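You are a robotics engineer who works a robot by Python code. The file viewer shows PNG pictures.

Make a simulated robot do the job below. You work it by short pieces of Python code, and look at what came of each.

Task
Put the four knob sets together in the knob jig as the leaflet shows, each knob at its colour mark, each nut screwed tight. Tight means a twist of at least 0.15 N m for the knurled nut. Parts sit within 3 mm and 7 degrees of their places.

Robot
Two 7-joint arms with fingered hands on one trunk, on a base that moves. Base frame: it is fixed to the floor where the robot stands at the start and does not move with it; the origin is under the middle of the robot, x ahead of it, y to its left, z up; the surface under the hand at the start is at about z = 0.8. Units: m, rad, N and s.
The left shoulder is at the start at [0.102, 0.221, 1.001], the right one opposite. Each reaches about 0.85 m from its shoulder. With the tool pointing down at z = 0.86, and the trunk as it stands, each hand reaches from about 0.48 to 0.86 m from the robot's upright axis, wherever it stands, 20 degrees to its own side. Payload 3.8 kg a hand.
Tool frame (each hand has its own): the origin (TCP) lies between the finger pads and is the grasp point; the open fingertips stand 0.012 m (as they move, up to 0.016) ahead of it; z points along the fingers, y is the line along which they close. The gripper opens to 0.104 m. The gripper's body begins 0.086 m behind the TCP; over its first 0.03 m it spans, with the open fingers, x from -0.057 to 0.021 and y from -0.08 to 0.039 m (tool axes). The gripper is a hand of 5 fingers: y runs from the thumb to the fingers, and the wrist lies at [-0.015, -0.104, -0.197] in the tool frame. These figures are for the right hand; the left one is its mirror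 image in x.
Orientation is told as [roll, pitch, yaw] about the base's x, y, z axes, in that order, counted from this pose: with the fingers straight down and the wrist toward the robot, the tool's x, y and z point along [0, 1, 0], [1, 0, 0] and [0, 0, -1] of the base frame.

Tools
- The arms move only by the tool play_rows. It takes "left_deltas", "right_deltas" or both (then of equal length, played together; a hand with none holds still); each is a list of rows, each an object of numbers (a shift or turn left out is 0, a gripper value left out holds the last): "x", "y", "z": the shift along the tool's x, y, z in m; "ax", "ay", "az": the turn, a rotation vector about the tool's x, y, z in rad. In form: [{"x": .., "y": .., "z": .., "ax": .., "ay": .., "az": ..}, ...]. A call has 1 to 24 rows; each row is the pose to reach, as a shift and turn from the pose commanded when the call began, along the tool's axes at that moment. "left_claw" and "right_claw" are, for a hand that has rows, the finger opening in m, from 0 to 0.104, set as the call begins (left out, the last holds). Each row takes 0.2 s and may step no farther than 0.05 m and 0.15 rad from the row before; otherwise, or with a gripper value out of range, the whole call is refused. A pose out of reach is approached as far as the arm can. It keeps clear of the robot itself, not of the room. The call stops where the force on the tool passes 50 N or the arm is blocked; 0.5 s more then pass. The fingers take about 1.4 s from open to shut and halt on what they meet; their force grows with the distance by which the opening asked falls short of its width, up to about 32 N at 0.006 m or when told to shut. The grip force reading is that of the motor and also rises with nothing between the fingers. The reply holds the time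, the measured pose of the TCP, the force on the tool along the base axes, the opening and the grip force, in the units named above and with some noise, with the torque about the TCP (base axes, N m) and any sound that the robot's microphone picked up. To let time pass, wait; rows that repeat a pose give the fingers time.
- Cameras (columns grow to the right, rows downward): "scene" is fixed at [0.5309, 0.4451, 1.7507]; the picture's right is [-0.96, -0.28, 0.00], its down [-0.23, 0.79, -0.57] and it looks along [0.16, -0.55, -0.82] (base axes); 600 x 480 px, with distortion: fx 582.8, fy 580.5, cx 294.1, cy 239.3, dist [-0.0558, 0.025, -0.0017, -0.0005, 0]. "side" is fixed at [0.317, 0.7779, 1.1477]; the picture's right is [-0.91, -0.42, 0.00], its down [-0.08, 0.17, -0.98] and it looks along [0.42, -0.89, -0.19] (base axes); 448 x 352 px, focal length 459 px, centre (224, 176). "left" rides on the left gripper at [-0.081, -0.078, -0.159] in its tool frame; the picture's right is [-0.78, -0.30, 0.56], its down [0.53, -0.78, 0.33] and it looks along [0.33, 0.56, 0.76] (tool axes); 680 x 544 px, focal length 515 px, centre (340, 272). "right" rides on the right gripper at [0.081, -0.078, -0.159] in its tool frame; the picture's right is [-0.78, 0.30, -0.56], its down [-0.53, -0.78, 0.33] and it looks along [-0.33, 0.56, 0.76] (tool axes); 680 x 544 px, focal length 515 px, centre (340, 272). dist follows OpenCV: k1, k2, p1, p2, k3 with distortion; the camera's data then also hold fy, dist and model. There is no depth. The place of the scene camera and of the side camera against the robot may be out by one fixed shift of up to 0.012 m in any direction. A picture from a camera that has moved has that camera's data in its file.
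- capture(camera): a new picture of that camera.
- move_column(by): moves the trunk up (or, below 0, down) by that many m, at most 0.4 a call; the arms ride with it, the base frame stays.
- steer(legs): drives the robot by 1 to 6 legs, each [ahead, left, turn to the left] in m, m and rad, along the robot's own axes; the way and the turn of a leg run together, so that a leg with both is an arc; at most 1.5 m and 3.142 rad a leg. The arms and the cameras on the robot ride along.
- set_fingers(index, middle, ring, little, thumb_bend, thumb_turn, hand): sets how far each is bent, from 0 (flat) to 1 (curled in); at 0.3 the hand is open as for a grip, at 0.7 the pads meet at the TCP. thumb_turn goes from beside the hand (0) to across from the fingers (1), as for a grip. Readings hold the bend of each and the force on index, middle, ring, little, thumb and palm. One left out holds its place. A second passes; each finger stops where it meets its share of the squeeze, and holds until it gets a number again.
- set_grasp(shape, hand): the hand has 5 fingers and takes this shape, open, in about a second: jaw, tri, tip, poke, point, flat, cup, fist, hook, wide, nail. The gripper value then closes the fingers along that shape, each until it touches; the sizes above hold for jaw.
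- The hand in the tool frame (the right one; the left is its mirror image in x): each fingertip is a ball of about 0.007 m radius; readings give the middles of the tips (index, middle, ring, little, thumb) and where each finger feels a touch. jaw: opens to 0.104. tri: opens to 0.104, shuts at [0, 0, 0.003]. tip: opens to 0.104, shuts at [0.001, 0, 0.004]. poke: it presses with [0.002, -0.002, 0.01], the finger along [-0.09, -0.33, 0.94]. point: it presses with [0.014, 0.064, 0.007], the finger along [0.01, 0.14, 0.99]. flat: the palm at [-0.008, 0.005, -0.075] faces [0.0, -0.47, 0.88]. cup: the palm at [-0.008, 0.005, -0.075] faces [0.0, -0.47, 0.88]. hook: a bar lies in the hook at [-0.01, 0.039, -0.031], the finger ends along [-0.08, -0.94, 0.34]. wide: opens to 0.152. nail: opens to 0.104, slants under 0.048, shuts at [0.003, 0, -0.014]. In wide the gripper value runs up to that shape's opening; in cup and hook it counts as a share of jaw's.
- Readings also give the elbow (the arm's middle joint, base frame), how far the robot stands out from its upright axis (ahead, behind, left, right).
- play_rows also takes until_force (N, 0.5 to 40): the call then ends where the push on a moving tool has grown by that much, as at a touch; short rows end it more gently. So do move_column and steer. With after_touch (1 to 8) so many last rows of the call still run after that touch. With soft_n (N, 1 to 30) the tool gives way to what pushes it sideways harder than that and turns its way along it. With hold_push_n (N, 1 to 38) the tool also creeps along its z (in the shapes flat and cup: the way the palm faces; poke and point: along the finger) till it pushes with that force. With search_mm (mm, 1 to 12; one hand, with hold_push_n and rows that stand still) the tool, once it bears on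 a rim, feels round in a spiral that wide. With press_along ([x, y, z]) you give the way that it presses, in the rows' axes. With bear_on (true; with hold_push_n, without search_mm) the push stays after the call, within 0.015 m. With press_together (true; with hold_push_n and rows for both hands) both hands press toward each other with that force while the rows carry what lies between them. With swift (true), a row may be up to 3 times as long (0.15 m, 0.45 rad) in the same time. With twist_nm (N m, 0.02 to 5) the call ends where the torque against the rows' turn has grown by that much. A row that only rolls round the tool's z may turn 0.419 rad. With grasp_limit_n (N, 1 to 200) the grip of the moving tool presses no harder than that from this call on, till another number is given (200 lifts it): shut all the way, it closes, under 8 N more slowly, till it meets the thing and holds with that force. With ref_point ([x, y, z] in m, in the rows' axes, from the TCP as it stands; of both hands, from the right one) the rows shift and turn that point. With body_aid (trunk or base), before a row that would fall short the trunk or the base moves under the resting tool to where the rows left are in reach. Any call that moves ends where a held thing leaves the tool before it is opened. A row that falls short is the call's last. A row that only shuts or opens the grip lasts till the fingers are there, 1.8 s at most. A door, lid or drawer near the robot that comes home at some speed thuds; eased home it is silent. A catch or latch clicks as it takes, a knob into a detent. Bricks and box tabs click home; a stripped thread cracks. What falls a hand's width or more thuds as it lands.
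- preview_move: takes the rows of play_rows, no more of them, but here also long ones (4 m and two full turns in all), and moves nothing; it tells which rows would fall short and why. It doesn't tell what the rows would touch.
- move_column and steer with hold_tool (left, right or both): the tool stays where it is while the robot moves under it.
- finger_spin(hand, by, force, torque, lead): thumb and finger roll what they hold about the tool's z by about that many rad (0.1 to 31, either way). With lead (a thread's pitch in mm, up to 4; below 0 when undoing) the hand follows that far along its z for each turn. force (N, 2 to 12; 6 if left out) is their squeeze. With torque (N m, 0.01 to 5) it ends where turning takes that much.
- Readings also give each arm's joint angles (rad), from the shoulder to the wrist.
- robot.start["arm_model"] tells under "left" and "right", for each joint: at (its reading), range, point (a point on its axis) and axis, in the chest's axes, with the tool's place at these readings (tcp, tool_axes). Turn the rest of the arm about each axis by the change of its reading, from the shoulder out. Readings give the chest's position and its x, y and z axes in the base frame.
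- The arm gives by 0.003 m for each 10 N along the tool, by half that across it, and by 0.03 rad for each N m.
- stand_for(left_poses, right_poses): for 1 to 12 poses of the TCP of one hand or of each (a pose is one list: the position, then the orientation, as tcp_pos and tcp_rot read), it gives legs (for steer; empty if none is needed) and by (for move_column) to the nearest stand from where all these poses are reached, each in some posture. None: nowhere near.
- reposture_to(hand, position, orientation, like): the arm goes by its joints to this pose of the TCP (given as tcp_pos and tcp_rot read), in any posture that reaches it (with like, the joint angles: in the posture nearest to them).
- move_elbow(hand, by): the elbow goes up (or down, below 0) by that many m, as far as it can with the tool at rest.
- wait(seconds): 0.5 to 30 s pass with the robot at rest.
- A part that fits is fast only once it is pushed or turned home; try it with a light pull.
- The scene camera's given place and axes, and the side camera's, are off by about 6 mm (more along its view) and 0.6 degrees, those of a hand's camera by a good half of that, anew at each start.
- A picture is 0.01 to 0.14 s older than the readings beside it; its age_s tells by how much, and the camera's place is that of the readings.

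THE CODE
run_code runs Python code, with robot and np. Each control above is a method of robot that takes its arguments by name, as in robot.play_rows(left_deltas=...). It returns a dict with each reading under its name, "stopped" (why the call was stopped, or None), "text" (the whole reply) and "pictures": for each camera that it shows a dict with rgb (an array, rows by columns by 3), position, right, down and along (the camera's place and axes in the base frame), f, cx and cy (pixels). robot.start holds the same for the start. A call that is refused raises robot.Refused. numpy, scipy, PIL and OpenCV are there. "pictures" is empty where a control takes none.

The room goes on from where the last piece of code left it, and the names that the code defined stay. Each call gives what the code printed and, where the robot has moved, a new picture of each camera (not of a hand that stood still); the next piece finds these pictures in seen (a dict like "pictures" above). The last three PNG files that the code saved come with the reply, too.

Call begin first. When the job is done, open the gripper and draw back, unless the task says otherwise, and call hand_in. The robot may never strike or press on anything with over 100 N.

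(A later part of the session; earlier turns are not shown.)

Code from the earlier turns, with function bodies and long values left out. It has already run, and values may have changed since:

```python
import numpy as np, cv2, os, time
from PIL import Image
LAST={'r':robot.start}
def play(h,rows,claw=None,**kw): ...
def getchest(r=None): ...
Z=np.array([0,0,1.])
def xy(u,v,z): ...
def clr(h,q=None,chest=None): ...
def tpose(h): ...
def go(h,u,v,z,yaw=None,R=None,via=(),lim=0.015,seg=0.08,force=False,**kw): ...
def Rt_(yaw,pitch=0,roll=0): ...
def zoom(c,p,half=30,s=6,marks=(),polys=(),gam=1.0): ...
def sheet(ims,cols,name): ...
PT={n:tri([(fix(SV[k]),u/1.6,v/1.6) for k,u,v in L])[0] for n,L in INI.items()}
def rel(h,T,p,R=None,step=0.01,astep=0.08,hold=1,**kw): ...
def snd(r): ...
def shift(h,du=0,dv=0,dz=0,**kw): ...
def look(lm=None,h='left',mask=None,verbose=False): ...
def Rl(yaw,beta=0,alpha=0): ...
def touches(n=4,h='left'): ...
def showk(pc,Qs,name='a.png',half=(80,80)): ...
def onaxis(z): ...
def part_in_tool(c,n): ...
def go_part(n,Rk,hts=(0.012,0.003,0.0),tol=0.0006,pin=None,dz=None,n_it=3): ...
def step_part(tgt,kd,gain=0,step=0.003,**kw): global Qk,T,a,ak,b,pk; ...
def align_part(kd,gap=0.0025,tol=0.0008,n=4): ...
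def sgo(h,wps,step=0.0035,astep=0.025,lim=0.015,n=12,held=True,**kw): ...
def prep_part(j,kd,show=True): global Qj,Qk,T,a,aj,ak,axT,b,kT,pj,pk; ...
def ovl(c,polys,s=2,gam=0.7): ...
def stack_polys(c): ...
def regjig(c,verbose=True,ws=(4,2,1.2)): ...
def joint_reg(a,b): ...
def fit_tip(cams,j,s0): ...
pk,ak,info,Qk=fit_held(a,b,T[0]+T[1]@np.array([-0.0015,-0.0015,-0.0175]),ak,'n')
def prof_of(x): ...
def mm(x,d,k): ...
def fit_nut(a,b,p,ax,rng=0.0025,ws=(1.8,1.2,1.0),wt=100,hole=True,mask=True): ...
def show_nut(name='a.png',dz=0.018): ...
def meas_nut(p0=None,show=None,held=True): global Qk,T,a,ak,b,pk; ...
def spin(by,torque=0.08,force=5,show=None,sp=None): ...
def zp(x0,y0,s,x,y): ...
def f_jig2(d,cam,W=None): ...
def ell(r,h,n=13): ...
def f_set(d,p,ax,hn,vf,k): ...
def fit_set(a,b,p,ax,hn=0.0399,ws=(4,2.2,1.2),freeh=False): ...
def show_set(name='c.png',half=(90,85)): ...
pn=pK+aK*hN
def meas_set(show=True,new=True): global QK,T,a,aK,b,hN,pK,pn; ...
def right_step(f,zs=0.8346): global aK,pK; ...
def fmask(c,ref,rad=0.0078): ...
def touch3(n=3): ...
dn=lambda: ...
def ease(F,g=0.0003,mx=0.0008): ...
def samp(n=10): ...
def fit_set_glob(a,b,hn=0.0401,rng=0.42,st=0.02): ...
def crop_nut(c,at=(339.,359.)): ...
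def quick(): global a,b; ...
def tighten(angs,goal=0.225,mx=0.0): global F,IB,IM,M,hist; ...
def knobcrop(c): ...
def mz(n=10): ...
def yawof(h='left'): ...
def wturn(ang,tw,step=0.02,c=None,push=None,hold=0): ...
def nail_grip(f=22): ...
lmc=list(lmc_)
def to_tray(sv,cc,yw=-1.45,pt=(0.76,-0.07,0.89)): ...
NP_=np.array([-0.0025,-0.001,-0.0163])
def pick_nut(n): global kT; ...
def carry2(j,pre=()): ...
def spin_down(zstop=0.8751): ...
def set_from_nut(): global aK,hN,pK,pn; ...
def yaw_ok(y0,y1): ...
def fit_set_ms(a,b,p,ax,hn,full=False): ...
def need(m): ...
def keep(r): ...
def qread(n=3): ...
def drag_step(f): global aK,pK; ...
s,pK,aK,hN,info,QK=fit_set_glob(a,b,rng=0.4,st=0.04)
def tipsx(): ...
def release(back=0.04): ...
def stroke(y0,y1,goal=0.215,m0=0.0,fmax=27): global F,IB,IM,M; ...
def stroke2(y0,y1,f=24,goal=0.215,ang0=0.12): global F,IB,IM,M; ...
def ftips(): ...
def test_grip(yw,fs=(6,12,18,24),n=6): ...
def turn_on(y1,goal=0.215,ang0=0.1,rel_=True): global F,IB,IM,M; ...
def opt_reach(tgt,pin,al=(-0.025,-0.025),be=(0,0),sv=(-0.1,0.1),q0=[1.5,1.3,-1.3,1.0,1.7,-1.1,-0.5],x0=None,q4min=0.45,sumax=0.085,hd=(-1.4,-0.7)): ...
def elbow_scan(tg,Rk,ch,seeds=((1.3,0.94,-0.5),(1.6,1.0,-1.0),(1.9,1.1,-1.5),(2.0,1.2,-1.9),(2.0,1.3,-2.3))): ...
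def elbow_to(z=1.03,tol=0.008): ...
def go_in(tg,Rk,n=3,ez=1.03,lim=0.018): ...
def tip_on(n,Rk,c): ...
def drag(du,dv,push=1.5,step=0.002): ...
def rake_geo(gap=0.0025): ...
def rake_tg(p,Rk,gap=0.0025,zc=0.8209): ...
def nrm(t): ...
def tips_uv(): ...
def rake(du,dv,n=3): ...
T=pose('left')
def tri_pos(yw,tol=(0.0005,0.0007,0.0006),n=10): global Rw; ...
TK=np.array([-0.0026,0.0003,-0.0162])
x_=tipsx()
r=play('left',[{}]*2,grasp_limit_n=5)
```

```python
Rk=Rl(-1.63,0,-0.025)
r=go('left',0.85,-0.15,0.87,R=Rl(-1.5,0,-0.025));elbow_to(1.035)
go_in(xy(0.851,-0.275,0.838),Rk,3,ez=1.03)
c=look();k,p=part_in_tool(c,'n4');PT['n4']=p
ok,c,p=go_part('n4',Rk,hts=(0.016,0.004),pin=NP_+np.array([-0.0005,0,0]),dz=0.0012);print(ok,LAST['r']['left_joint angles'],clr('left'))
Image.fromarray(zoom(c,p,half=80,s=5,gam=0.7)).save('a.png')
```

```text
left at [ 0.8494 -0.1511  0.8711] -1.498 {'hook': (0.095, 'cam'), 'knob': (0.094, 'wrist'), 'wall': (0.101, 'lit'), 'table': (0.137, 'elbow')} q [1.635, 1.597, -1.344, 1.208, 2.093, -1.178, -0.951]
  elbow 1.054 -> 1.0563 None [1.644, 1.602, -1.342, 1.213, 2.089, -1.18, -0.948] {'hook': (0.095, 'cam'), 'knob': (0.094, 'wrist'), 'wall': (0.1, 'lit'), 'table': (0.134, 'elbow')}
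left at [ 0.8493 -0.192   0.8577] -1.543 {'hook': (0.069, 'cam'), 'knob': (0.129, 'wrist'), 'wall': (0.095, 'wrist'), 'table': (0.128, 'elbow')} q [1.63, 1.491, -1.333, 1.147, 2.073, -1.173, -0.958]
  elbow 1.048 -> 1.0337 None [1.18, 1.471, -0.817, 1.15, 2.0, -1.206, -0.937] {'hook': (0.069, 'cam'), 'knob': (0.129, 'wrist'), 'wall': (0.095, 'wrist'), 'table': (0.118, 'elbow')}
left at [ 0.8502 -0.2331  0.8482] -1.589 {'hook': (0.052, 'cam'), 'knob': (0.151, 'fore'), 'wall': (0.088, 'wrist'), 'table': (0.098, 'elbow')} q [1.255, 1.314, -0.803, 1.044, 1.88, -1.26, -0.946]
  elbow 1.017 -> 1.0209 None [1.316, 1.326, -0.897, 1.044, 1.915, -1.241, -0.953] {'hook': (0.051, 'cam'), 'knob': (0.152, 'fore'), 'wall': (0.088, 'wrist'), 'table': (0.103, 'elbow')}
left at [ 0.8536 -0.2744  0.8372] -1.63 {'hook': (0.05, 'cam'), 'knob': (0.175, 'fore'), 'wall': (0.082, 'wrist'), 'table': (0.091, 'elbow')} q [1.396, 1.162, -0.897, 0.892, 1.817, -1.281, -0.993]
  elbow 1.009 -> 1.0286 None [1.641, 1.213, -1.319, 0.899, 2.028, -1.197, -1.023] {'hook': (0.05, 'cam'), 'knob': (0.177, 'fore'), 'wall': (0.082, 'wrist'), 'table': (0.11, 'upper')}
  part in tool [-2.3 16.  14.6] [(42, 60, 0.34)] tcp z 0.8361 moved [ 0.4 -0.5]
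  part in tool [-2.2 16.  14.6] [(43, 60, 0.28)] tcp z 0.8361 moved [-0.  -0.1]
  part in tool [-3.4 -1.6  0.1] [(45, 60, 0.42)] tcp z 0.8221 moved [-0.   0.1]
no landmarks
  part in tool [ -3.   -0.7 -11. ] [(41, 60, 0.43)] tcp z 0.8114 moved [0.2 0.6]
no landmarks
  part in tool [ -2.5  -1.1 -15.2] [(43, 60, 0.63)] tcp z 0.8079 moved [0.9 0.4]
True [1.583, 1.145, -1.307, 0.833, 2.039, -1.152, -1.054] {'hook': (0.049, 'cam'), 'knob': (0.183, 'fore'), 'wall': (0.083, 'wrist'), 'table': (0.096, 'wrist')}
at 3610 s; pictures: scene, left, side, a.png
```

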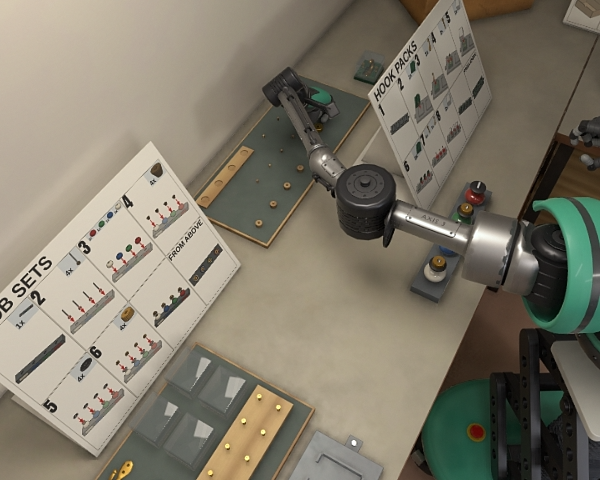

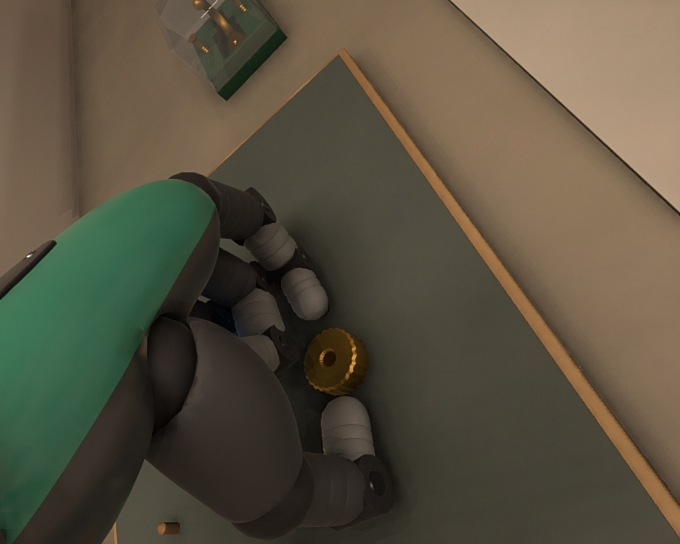

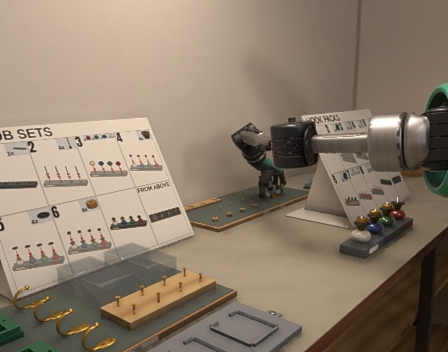

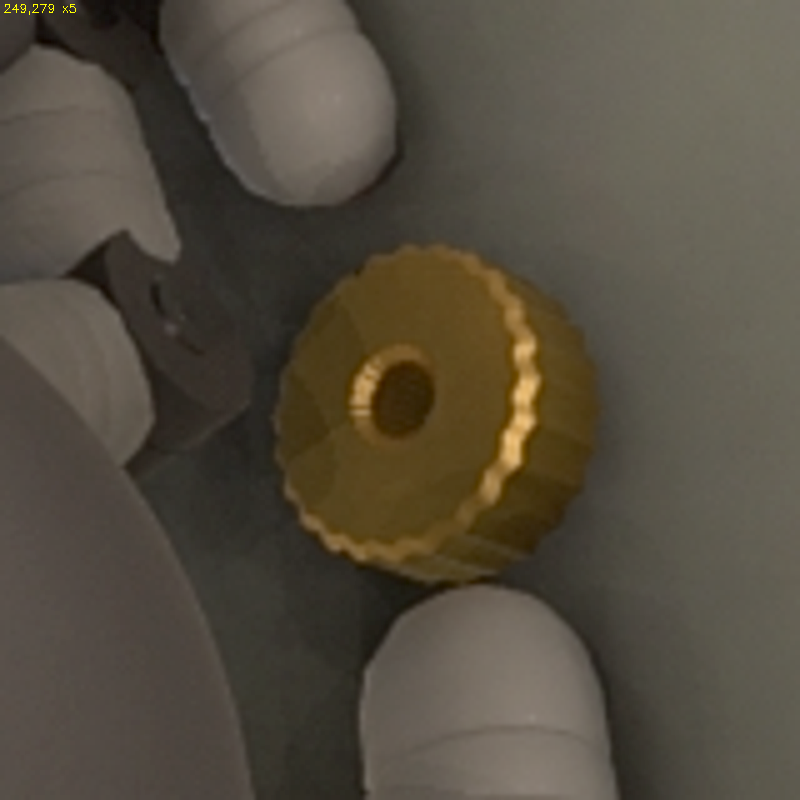

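```python
ok=pick_nut('n4');print(ok,lmc)
if ok:
    c0=look();keep(robot.wait(seconds=5));m,F=touches(3);c1=look()
    sheet([zoom(k,np.array([330.,359.]),half=50,s=7,gam=0.7) for k in (c0,c1)],2,'a.png')
```

```text
left t 3611.8 p [0.7552, -0.4923, 0.8052] rot [0.001, -0.018, -1.876] F [-0.8, 0.5, 3.2] M [0.03, 0.01, -0.02] w 0.0324 gf 0.1 stop None
no landmarks
  part in tool [ -3.5  -1.6 -17.6] [(47, 60, 0.47)] tcp z 0.805 moved [-0.4  0. ]
left t 3614.0 p [0.7548, -0.4914, 0.8045] rot [0.001, -0.02, -1.876] F [0.0, 0.9, 3.5] M [0.0, 0.04, -0.02] w 0.0161 gf 4.8 stop None
  touch [[-3.2, 10.5, -12.0], [-2.7, -10.8, -14.5]] ff 5.7 5.6 w 0.0159 tips [[-4.6, 14.3, -13.7], [-3.3, -17.1, -15.3]] F [ 0.26 -0.11  0.  ] z 0.8125
True []
  touch [[-2.5, 10.2, -12.0], [-3.2, -11.2, -15.0]] ff 5.6 5.6 w 0.0159 tips [[-4.1, 15.1, -14.4], [-3.3, -17.1, -15.3]] F [-0.07 -0.15 -0.43] z 0.8124
at 3625 s; pictures: scene, left, side, a.png
```

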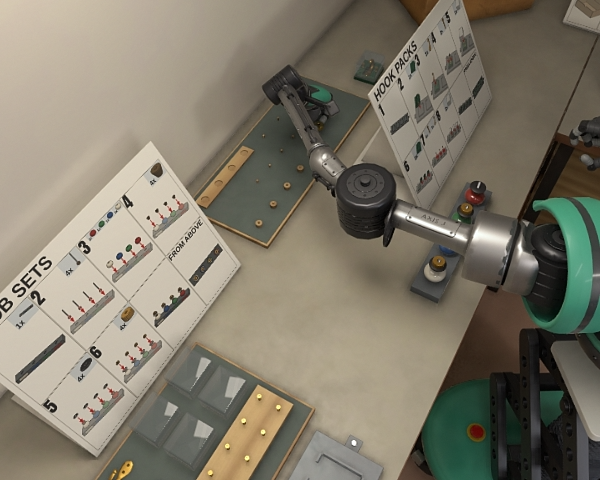

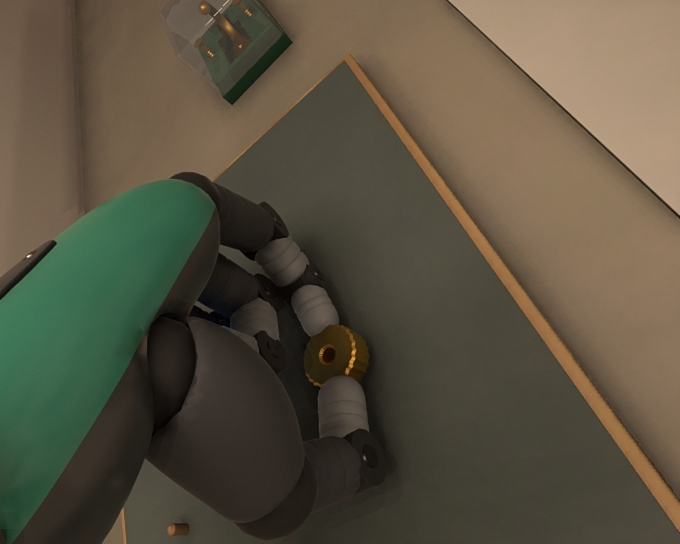

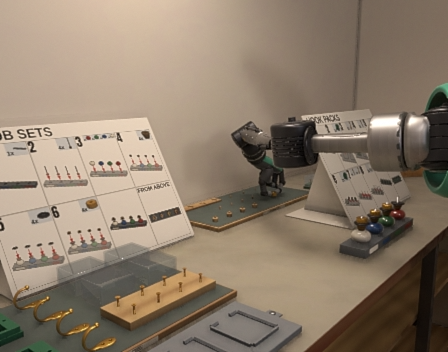

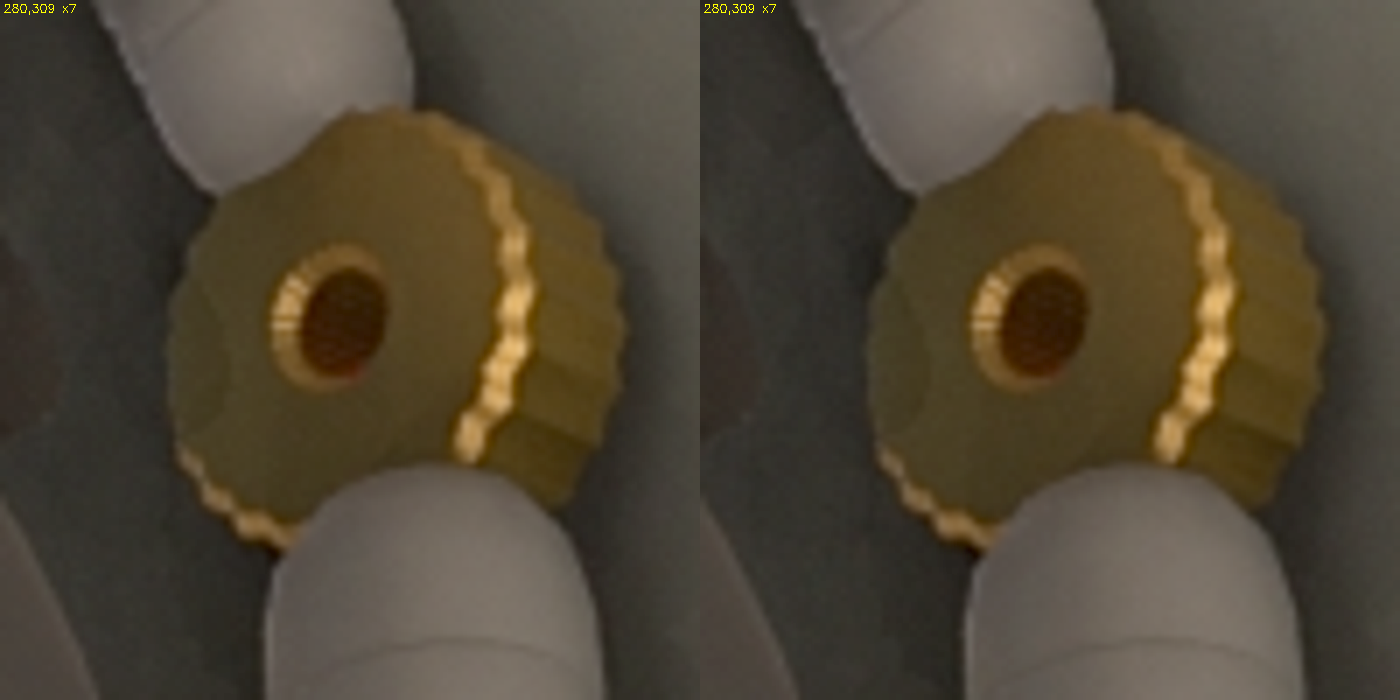

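```python
kT=np.array([-0.0035,-0.0003,-0.0168])
u_,v_,_z=tpose('left')[0]
sgo('left',[((u_,v_+0.005,0.838),Rk)],step=0.002)
sgo('left',[((0.855,-0.15,0.838),Rl(-1.5,0,-0.025))],step=0.003);touches(1)
carry2('j4')
JJ='j4';print(LAST['r']['left_joint angles'],clr('left'))
prep_part('j4','n',show=True)
```

```text
left at [ 0.8519 -0.289   0.8393] -1.632 (0.052, 'cam') q [1.625, 1.173, -1.276, 0.864, 2.007, -1.204, -1.016] ff 5.6 w [0.0159, 0.0159, 0.0159]
left at [ 0.8549 -0.1494  0.8395] -1.504 (0.101, 'cam') q [1.459, 1.588, -1.255, 1.178, 2.162, -1.119, -1.028] ff 5.7 w [0.0159, 0.0161, 0.0154, 0.0154, 0.0154]
  touch [[-2.3, 9.9, -12.0], [-3.4, -10.6, -15.5]] ff 5.7 5.7 w 0.0154 tips [[-2.6, 14.5, -12.9], [-2.4, -17.0, -14.6]] F [ 0.11  0.09 -0.36] z 0.8394
left at [ 0.6793 -0.0413  0.8399] -1.352 (0.094, 'idx') q [1.503, 2.36, -1.499, 2.087, 2.21, -0.799, -0.862] ff 5.5 w [0.0154, 0.0154, 0.0154, 0.0154]
col 0.12 None
stand [-0.0004  0.061  -1.0399] None [0.49, 0.355, 0.633, 0.489] None
col 0.14 None
  touch [[-2.1, 10.4, -12.5], [-2.5, -11.5, -14.8]] ff 5.5 5.5 w 0.0154 tips [[-2.6, 14.5, -12.9], [-2.4, -17.0, -14.6]] F [-0.08 -0.15 -0.13] z 0.8391
left at [ 0.4779 -0.2598  0.8882] -1.296 (0.072, 'lit') q [1.363, 1.244, -1.429, 1.998, 1.011, -0.892, 0.654] ff 5.5 w [0.0154, 0.0154, 0.0154, 0.0153, 0.0153, 0.0153, 0.0153]
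  touch [[-2.0, 10.3, -13.1], [-3.0, -11.3, -15.5]] ff 5.5 5.5 w 0.0153 tips [[-2.6, 14.5, -12.9], [-2.4, -17.0, -14.6]] F [ 0.08 -0.37 -0.45] z 0.888
right at [ 0.3587 -0.3472  0.8871] 0.152 {'hook': (0.19, 'tip'), 'knob': (0.611, 'tip'), 'wall': (0.635, 'tip'), 'table': (0.197, 'wrist')} q [0.641, 0.367, -0.785, 1.499, 1.991, -0.518, -1.368]
[1.36, 1.244, -1.431, 1.997, 1.007, -0.89, 0.656] {'hook': (0.073, 'lit'), 'knob': (0.342, 'elbow'), 'wall': (0.44, 'elbow'), 'table': (0.152, 'wrist')}
  reg left [-0.7 -0.8  0.5  0.1  1.   0.4] [(39, 156, 0.23)]
  reg right [ 0.8 -0.2 -0.9  1.7  0.3 -0.5] [(66, 172, 0.44)]
part [ 0.4751 -0.2605  0.9052] [0.003 0.012 1.   ] [(39, 62, 0.3), (26, 44, 0.17), 0.0] [ -3.    0.  -16.4]
rod tip [ 0.4725 -0.2598  0.8769] [0. 0. 1.] [(17, 24, 0.25), (24, 24, 0.2)]
every row is in reach [1.36, 1.244, -1.431, 1.997, 1.007, -0.89, 0.656]
at 3694 s; pictures: scene, right, left, side, a.png
```

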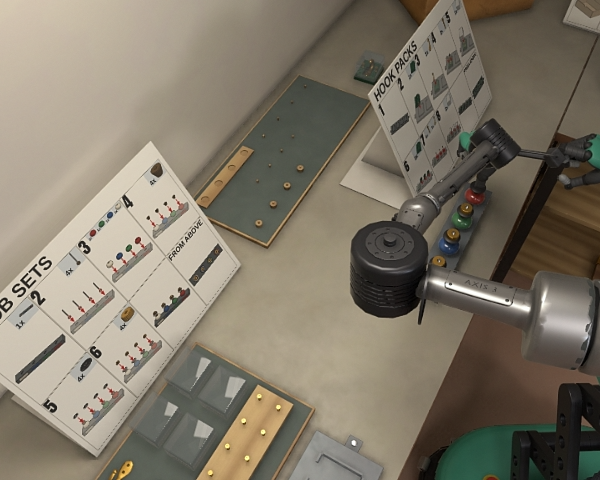

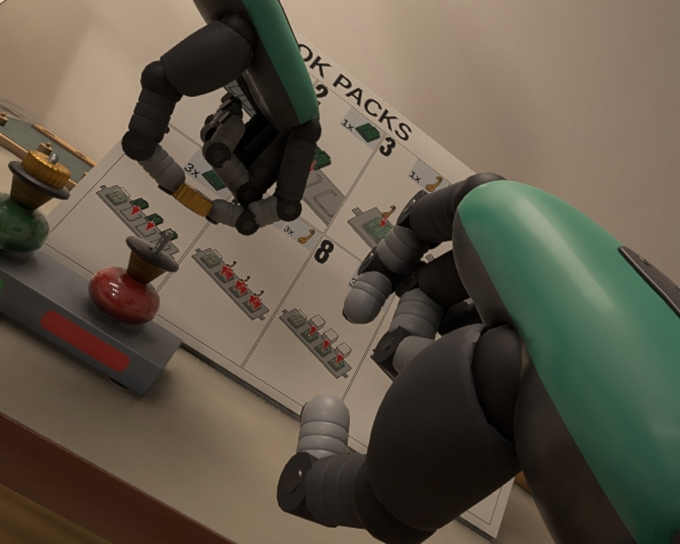

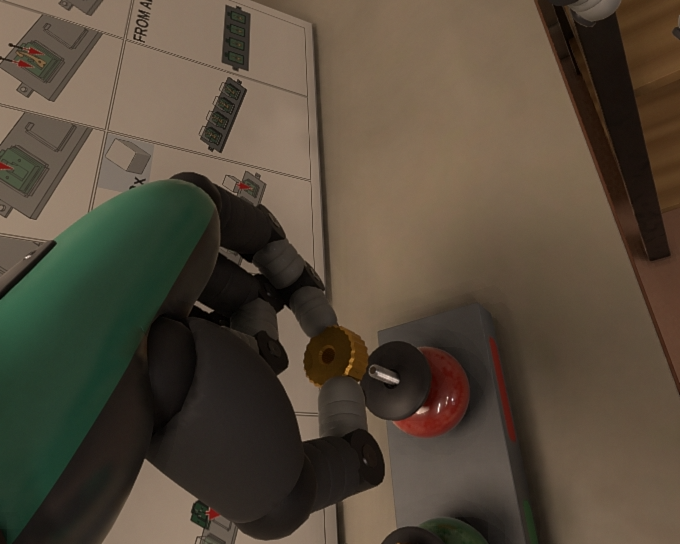

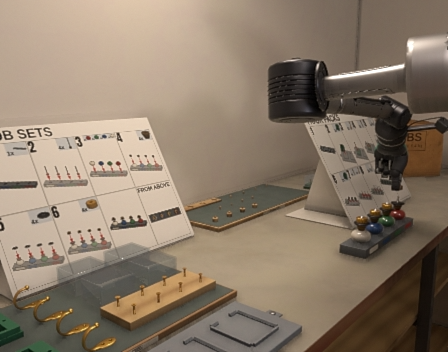

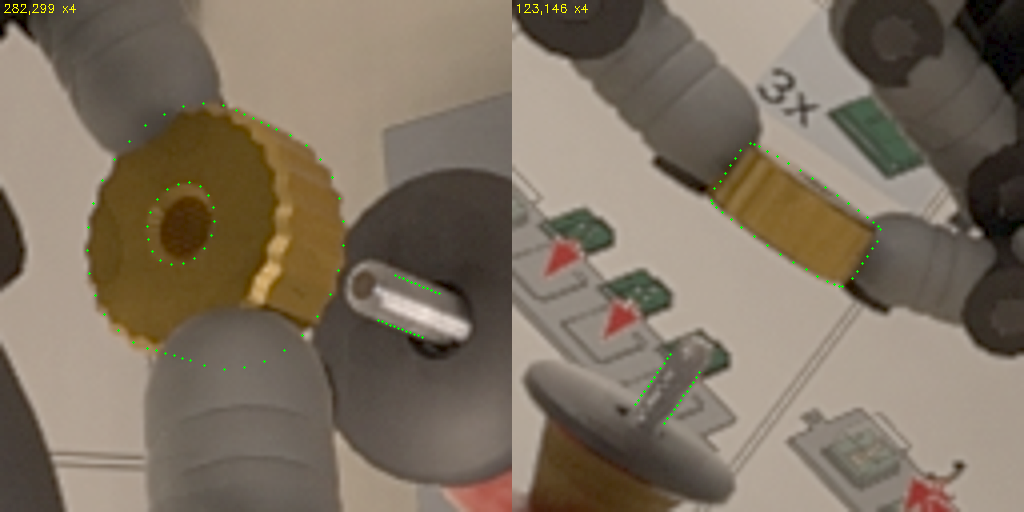

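```python
ok=align_part('n',gap=0.003,tol=0.0006,n=6);print(ok)
if ok:
    for z in (0.8855,0.882,0.8792,0.877):
        r=step_part(onaxis(z),'n',step=0.0005,until_force=1.5)
        if r['stopped']:break
showk(pk-Z*0.006,(Qk,),half=(60,60))
```

```text
F [-0.3, 0.1, -0.3] bottom-axis [-0.2  0.7] top z 0.8898 axis [ 0.009 -0.026] [(38, 62, 0.29), (27, 44, 0.3), 0.0] in tool [ -3.    0.5 -16.1]
  F [0.4, 0.1, -0.3] bottom-axis [ 0.5 -0.6] top z 0.8892 axis [-0.003 -0.007] [(39, 62, 0.35), (27, 44, 0.26), 0.0] in tool [ -3.    0.5 -16.1]
  F [-0.3, 0.4, -0.9] bottom-axis [0.  0.5] top z 0.89 axis [ 0.011 -0.033] [(38, 62, 0.35), (26, 44, 0.24), 0.0] in tool [ -3.1   0.3 -16.5]
True
  F [-0.5, 0.1, -0.5] bottom-axis [-1.5  0.4] top z 0.8865 axis [ 0.025 -0.038] [(34, 62, 0.36), (25, 44, 0.28), 0.0] in tool [ -3.1   0.1 -16.4]
  F [-0.5, -0.1, -0.6] bottom-axis [ 0.8 -0.5] top z 0.8811 axis [-0.004 -0.014] [(37, 62, 0.34), (26, 44, 0.23), 0.0] in tool [ -2.6   1.  -15.2]
  F [-0.1, -0.3, -0.5] bottom-axis [-0.8  1. ] top z 0.8799 axis [ 0.007 -0.035] [(39, 62, 0.38), (26, 44, 0.31), 0.0] in tool [ -3.5   0.1 -16.8]
STOP stopped in row 8 (left hand): the force on the tool changed by as much as was asked; the commanded pose now lies on the row's line, as far along as the tool got
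  F [0.5, 0.7, -1.1] bottom-axis [ 0.8 -0.3] top z 0.8779 axis [-0.003 -0.003] [(34, 62, 0.42), (28, 44, 0.16), 0.0] in tool [ -3.5  -0.1 -16.7]
at 3709 s; pictures: scene, left, side, a.png
```

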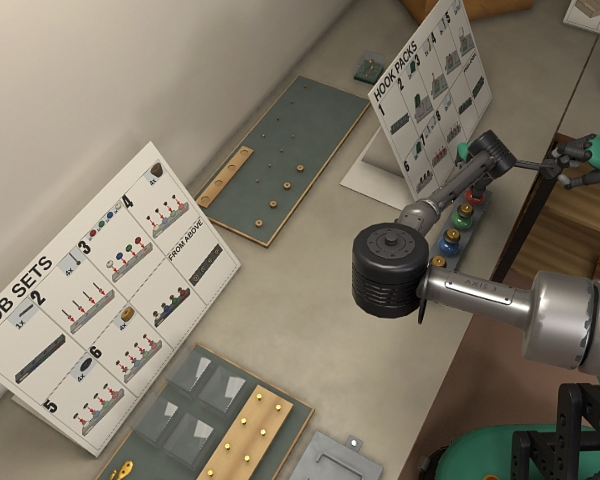

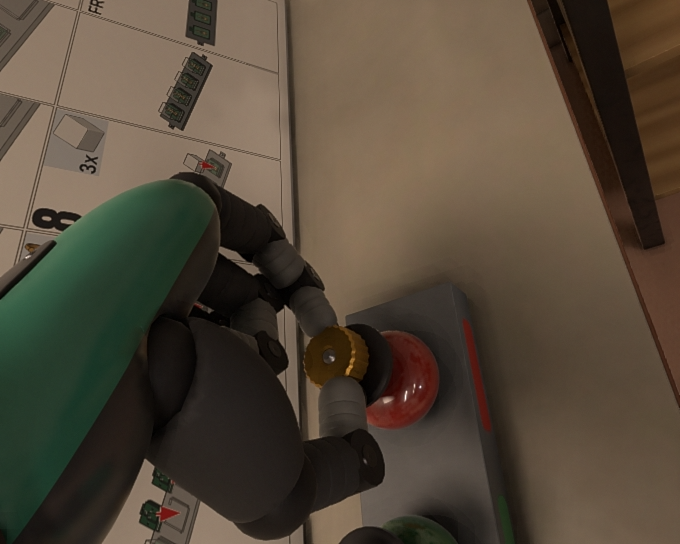

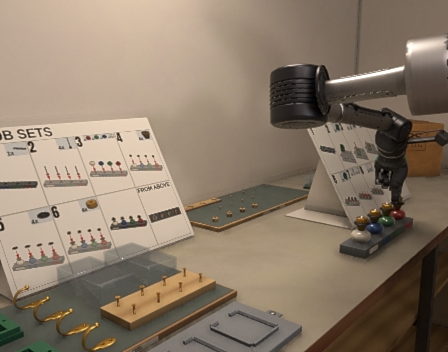

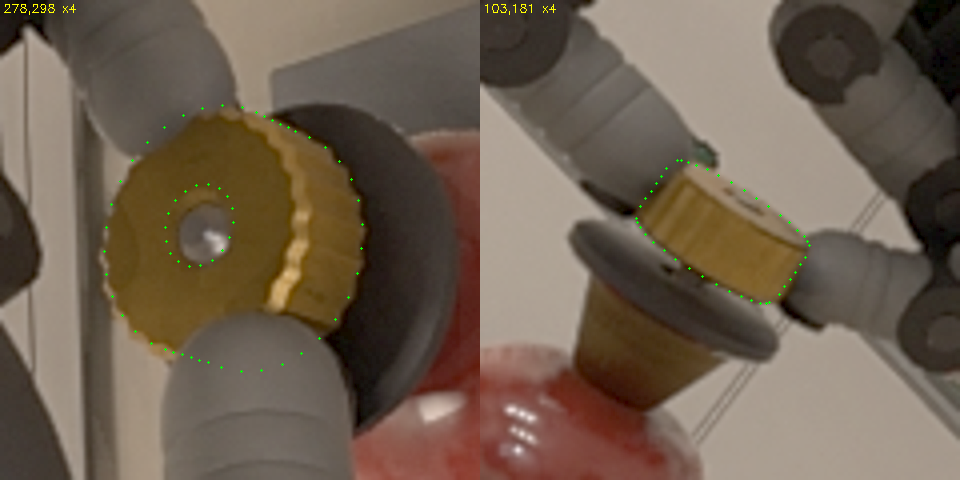

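```python
r=play('left',[{}]*4,claw=0.029);snd(r)
meas_nut()
r=spin(7,show='a.png')
if not r['stopped'] and pk[2]<0.8776: spin_down()
```

```text
nut [-0.5  0.6] top z 0.8782 axis [ 0.   -0.01] [(36, 44, 0.57), (42, 44, 0.24)] in tool [ -3.2  -0.4 -15.5]
  ['fingers rolled: 6.964', 'strokes: 13'] None F [-0.2, 0.5, 1.3] M [-0.03, -0.03, -0.02] dz -0.0013 w 0.0236
  nut [-0.8  0.1] top z 0.877 axis [ 0.016 -0.015] [(35, 44, 0.3), (43, 44, 0.23)] in tool [ -3.2   0.3 -17. ]
  ['fingers rolled: 5.986', 'strokes: 12'] None F [-0.3, -1.1, 1.3] M [0.0, -0.02, 0.01] dz -0.0004 w 0.0257
  nut [-0.9  0. ] top z 0.8759 axis [ 0.008 -0.017] [(33, 44, 0.25), (44, 44, 0.24)] in tool [ -2.1  -0.5 -14.5]
  ['fingers rolled: 5.655', 'strokes: 11'] None F [-0.1, 0.9, -0.5] M [0.01, -0.02, 0.0] dz -0.0008 w 0.0246
  nut [-0.5  0.4] top z 0.8749 axis [0.013 0.001] [(29, 44, 0.38), (42, 44, 0.28)] in tool [ -1.7  -1.1 -14.5]
at 3795 s; pictures: scene, left, side, a.png
```

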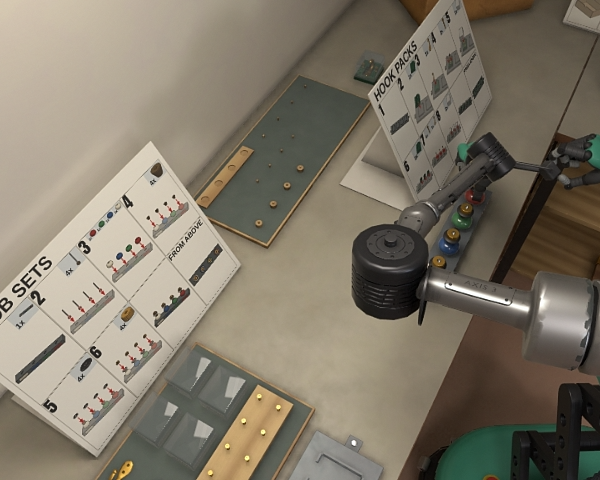

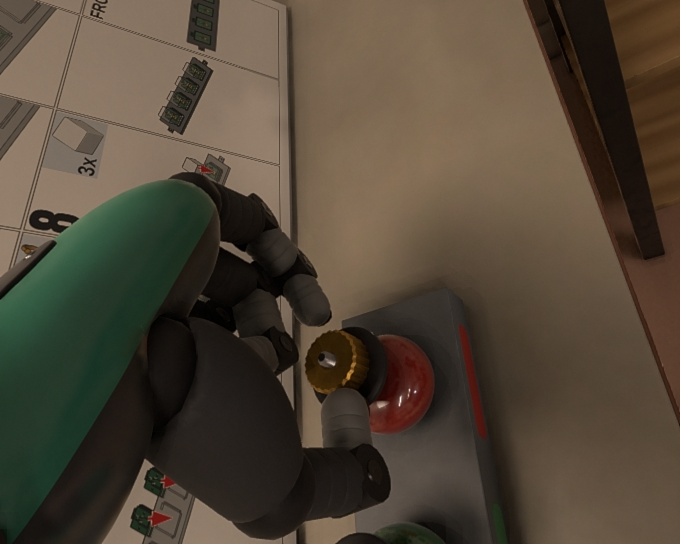

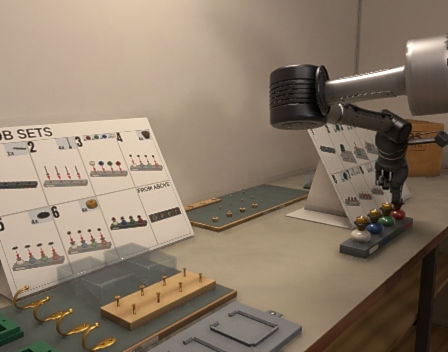

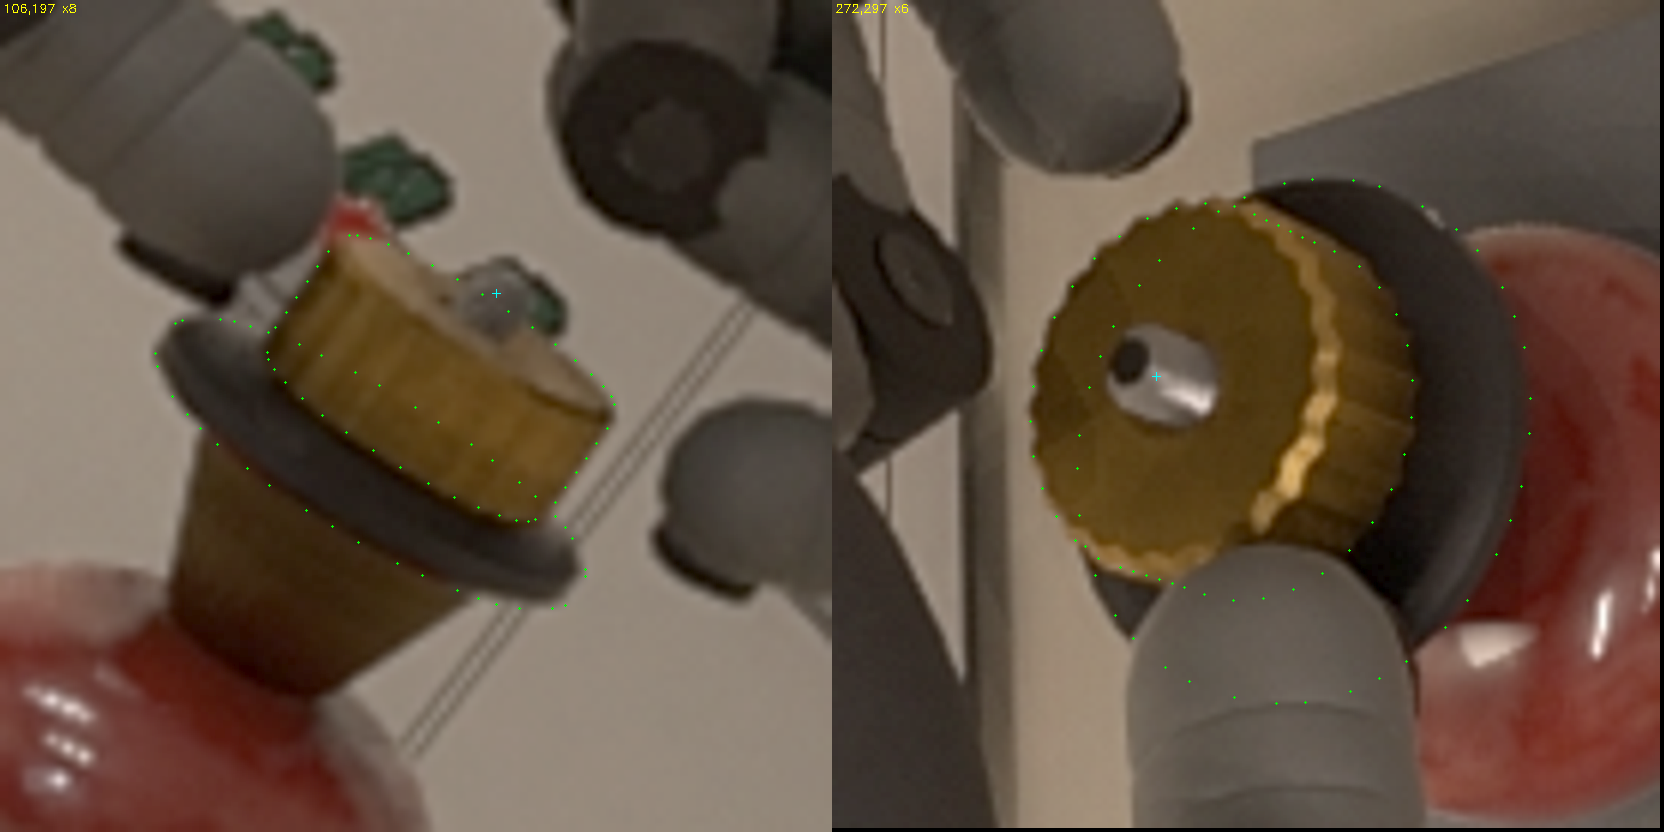

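```python
r=play('left',[{}]*3,claw=0.031);set_from_nut();meas_set(False)
r=shift('left',dz=0.012,step=0.002,until_force=2);r=shift('left',dz=0.028,step=0.006)
r=keep(robot.set_grasp(shape='nail',hand='left'));r=play('left',[{}]*6,claw=0.031,grasp_limit_n=12);r=play('left',[{}]*2,grasp_limit_n=5);print(r['left_fingertips'],r['left_width'])
meas_set(False)
r=rel('left',T,pn-Rl(-1.3)@TK+Z*0.012,Rl(-1.3),step=0.004,until_force=2);meas_set(False)
for y0,y1 in ((-0.7,-2.0),(-0.7,-2.2),(-0.9,-2.4)): yaw_ok(y0,y1)
```

```text
knob [-0.9  0.1] z 0.8342 axis [0.012 0.014] deg 1.1 hN 0.0407 [(77, 116, 0.29), (100, 116, 0.36)] nut in tool [ -1.5  -1.3 -14. ] axis in tool [0.015 0.015]
[[-0.0014, 0.0229, -0.0134], [0.0091, -0.0032, -0.047], [0.025, -0.0073, -0.0545], [0.0373, -0.008, -0.0612], [-0.0023, -0.0226, -0.0152]] 0.0314
  knob [-1.1  0.2] z 0.8342 axis [0.006 0.007] deg 0.5 hN 0.0407 [(92, 116, 0.51), (106, 116, 0.42)] nut in tool [-1.8 -2.7 23.8] axis in tool [0.007 0.019]
  knob [-1.1  0.4] z 0.8341 axis [0.01  0.005] deg 0.6 hN 0.0407 [(77, 116, 0.39), (103, 116, 0.32)] nut in tool [-3.2  0.1 -2.3] axis in tool [ 0.009 -0.002]
  range -0.7 -2.0 [ 1.31  1.17 -1.41  1.71  1.74 -0.83 -0.58] {'hook': (0.059, 'lit'), 'knob': (0.331, 'elbow'), 'wall': (0.417, 'wrist'), 'table': (0.123, 'wrist')} 0.0 every row is in reach
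  range -0.7 -2.2 [ 1.31  1.12 -1.38  1.61  1.88 -0.94 -0.87] {'hook': (0.053, 'wrist'), 'knob': (0.327, 'fore'), 'wall': (0.402, 'wrist'), 'table': (0.123, 'wrist')} 0.0 every row is in reach
  range -0.9 -2.4 [ 1.31  1.06 -1.36  1.5   1.97 -1.08 -1.11] {'hook': (0.041, 'wrist'), 'knob': (0.326, 'fore'), 'wall': (0.389, 'wrist'), 'table': (0.123, 'wrist')} 0.0 every row is in reach
at 3807 s; pictures: scene, left, side
```

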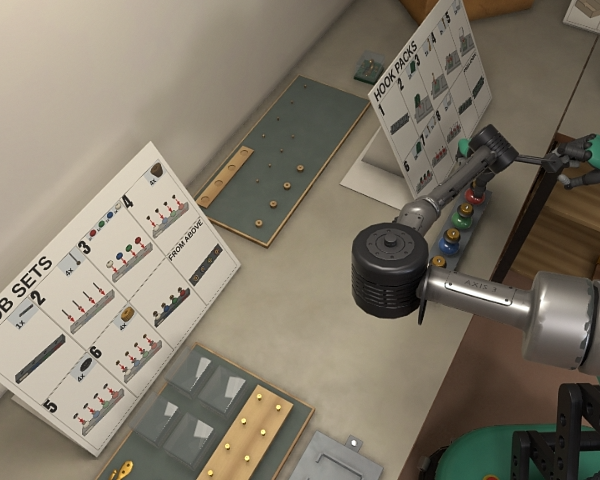

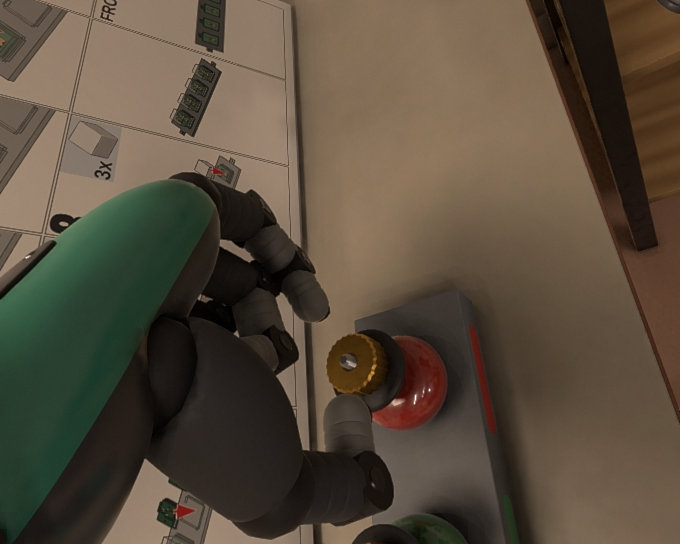

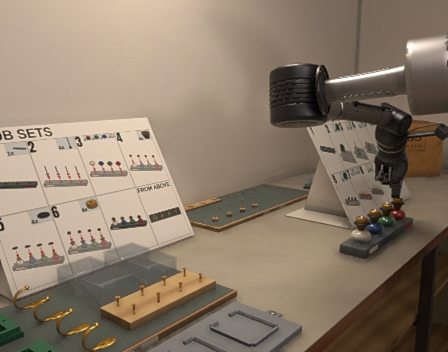

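```python
why=stroke(-0.9,-2.4,m0=0)
```

```text
knob [-1.2  0.2] z 0.8342 axis [0.013 0.01 ] deg 0.9 hN 0.0406 [(71, 116, 0.21), (106, 116, 0.34)] nut in tool [ -2.1  -0.5 -12.5] axis in tool [0.015 0.007]
  knob [-1.1  0. ] z 0.834 axis [0.016 0.011] deg 1.1 hN 0.0406 [(73, 116, 0.3), (98, 116, 0.34)] nut in tool [ -2.3   1.2 -15.7] axis in tool [ 0.022 -0.002]
  knob [-1.   0.4] z 0.8342 axis [-0.    -0.005] deg 0.3 hN 0.0405 [(49, 116, 0.64), (103, 116, 0.39)] nut in tool [ -5.4  -0.4 -16. ] axis in tool [-0.001  0.002]
  knob [-1.2  0.1] z 0.8341 axis [0.014 0.007] deg 0.9 hN 0.0406 [(74, 116, 0.47), (99, 116, 0.32)] nut in tool [ -0.3   0.9 -16. ] axis in tool [0.016 0.001]
  knob [-1.2 -0.1] z 0.834 axis [0.014 0.011] deg 1.0 hN 0.0407 [(71, 116, 0.42), (95, 116, 0.35)] nut in tool [ -2.3   0.3 -16.7] axis in tool [ 0.019 -0.003]
  touch [[-3.9, 10.8, -12.6], [-1.8, -11.2, -14.4]] ff 5.8 5.5 w 0.0174 tips [[-3.5, 15.8, -14.5], [-2.5, -16.3, -15.2]] F [ 0.32 -0.17 -0.6 ] z 0.8588
  knob [-1.   0.2] z 0.8342 axis [0.001 0.015] deg 0.9 hN 0.0406 [(62, 116, 0.42), (75, 116, 0.29)] nut in tool [ -2.3   0.4 -15.8] axis in tool [ 0.013 -0.014]
  turned 0.248 yaw -1.144 F [0.7, -0.4, 1.1] M [0.0, 0.01, 0.04] w 0.0174 None
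    Mz [ 0.04  0.02  0.04 -0.01] F [ 0.6 -0.5  1. ] ff [6.2, 6.0] touch z [-12.2, -14.5] tips x [-3.5 -2.5] w 0.0174
  turned 0.252 yaw -1.396 F [-0.6, 0.0, 1.0] M [0.0, 0.01, 0.03] w 0.0174 None
    Mz [ 0.03 -0.01  0.02  0.02] F [ 0.4 -0.2  1. ] ff [5.9, 5.9] touch z [-12.9, -13.8] tips x [-3.5 -2.5] w 0.0174
  knob [-1.3  0.5] z 0.8343 axis [-0.007  0.023] deg 1.4 hN 0.0405 [(60, 116, 0.28), (83, 116, 0.38)] nut in tool [ -2.8  -0.4 -16.8] axis in tool [-0.002 -0.026]
  turned 0.249 yaw -1.648 F [-0.9, 0.7, 0.5] M [0.03, 0.02, 0.02] w 0.0174 None
    Mz [0.02 0.04 0.   0.03] F [ 0.2  0.2 -0.2] ff [5.8, 5.8] touch z [-14.0, -13.4] tips x [-3.5 -2.5] w 0.0174
  turned 0.251 yaw -1.899 F [0.1, -0.2, 0.9] M [0.01, 0.06, 0.06] w 0.0177 None
    Mz [0.06 0.02 0.   0.  ] F [ 0.2 -0.2  1.1] ff [6.0, 6.0] touch z [-13.0, -13.3] tips x [-3.5 -2. ] w 0.0177
  knob [-0.5  0.7] z 0.8345 axis [-0.02  0.02] deg 1.6 hN 0.0404 [(63, 116, 0.45), (75, 116, 0.29)] nut in tool [ -3.7  -0.3 -17.9] axis in tool [-0.021 -0.012]
  turned 0.247 yaw -2.146 F [0.8, -0.9, 1.3] M [0.03, 0.01, 0.0] w 0.0176 None
    Mz [ 0.   -0.04 -0.01 -0.01] F [ 1.  -0.5  1.4] ff [5.4, 6.5] touch z [-14.3, -12.6] tips x [-3.5 -2.9] w 0.0176
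  turned 0.251 yaw -2.397 F [1.2, -0.2, 0.9] M [0.03, 0.04, 0.04] w 0.0175 None
    Mz [0.04 0.03 0.03 0.03] F [ 0.5 -0.4  0.6] ff [6.3, 6.1] touch z [-12.5, -13.2] tips x [-3.5 -2.5] w 0.0175
  knob [-0.9  1. ] z 0.8343 axis [-0.015  0.026] deg 1.7 hN 0.0407 [(67, 116, 0.21), (71, 116, 0.37)] nut in tool [ -3.4   0.2 -17. ] axis in tool [-0.03  -0.001]
    Mz [-0.01  0.05] F [0.6 0.  0.6] ff [10.0, 10.2] touch z [-10.6, -11.2] tips x [-3.5 -2.5] w 0.0168
range [[0.023, 0.015, 0.022, 0.02, -0.015, 0.033]]
  turned -0.036 yaw -2.361 F [0.6, 0.1, 0.6] M [-0.01, 0.0, -0.03] w 0.0166 None
  knob [-0.6  0.7] z 0.8341 axis [0.005 0.008] deg 0.5 hN 0.0406 [(84, 116, 0.33), (80, 116, 0.35)] nut in tool [ -2.4   0.  -17.3] axis in tool [-0.005 -0.003]
at 3841 s; pictures: scene, left, side, c.png
```

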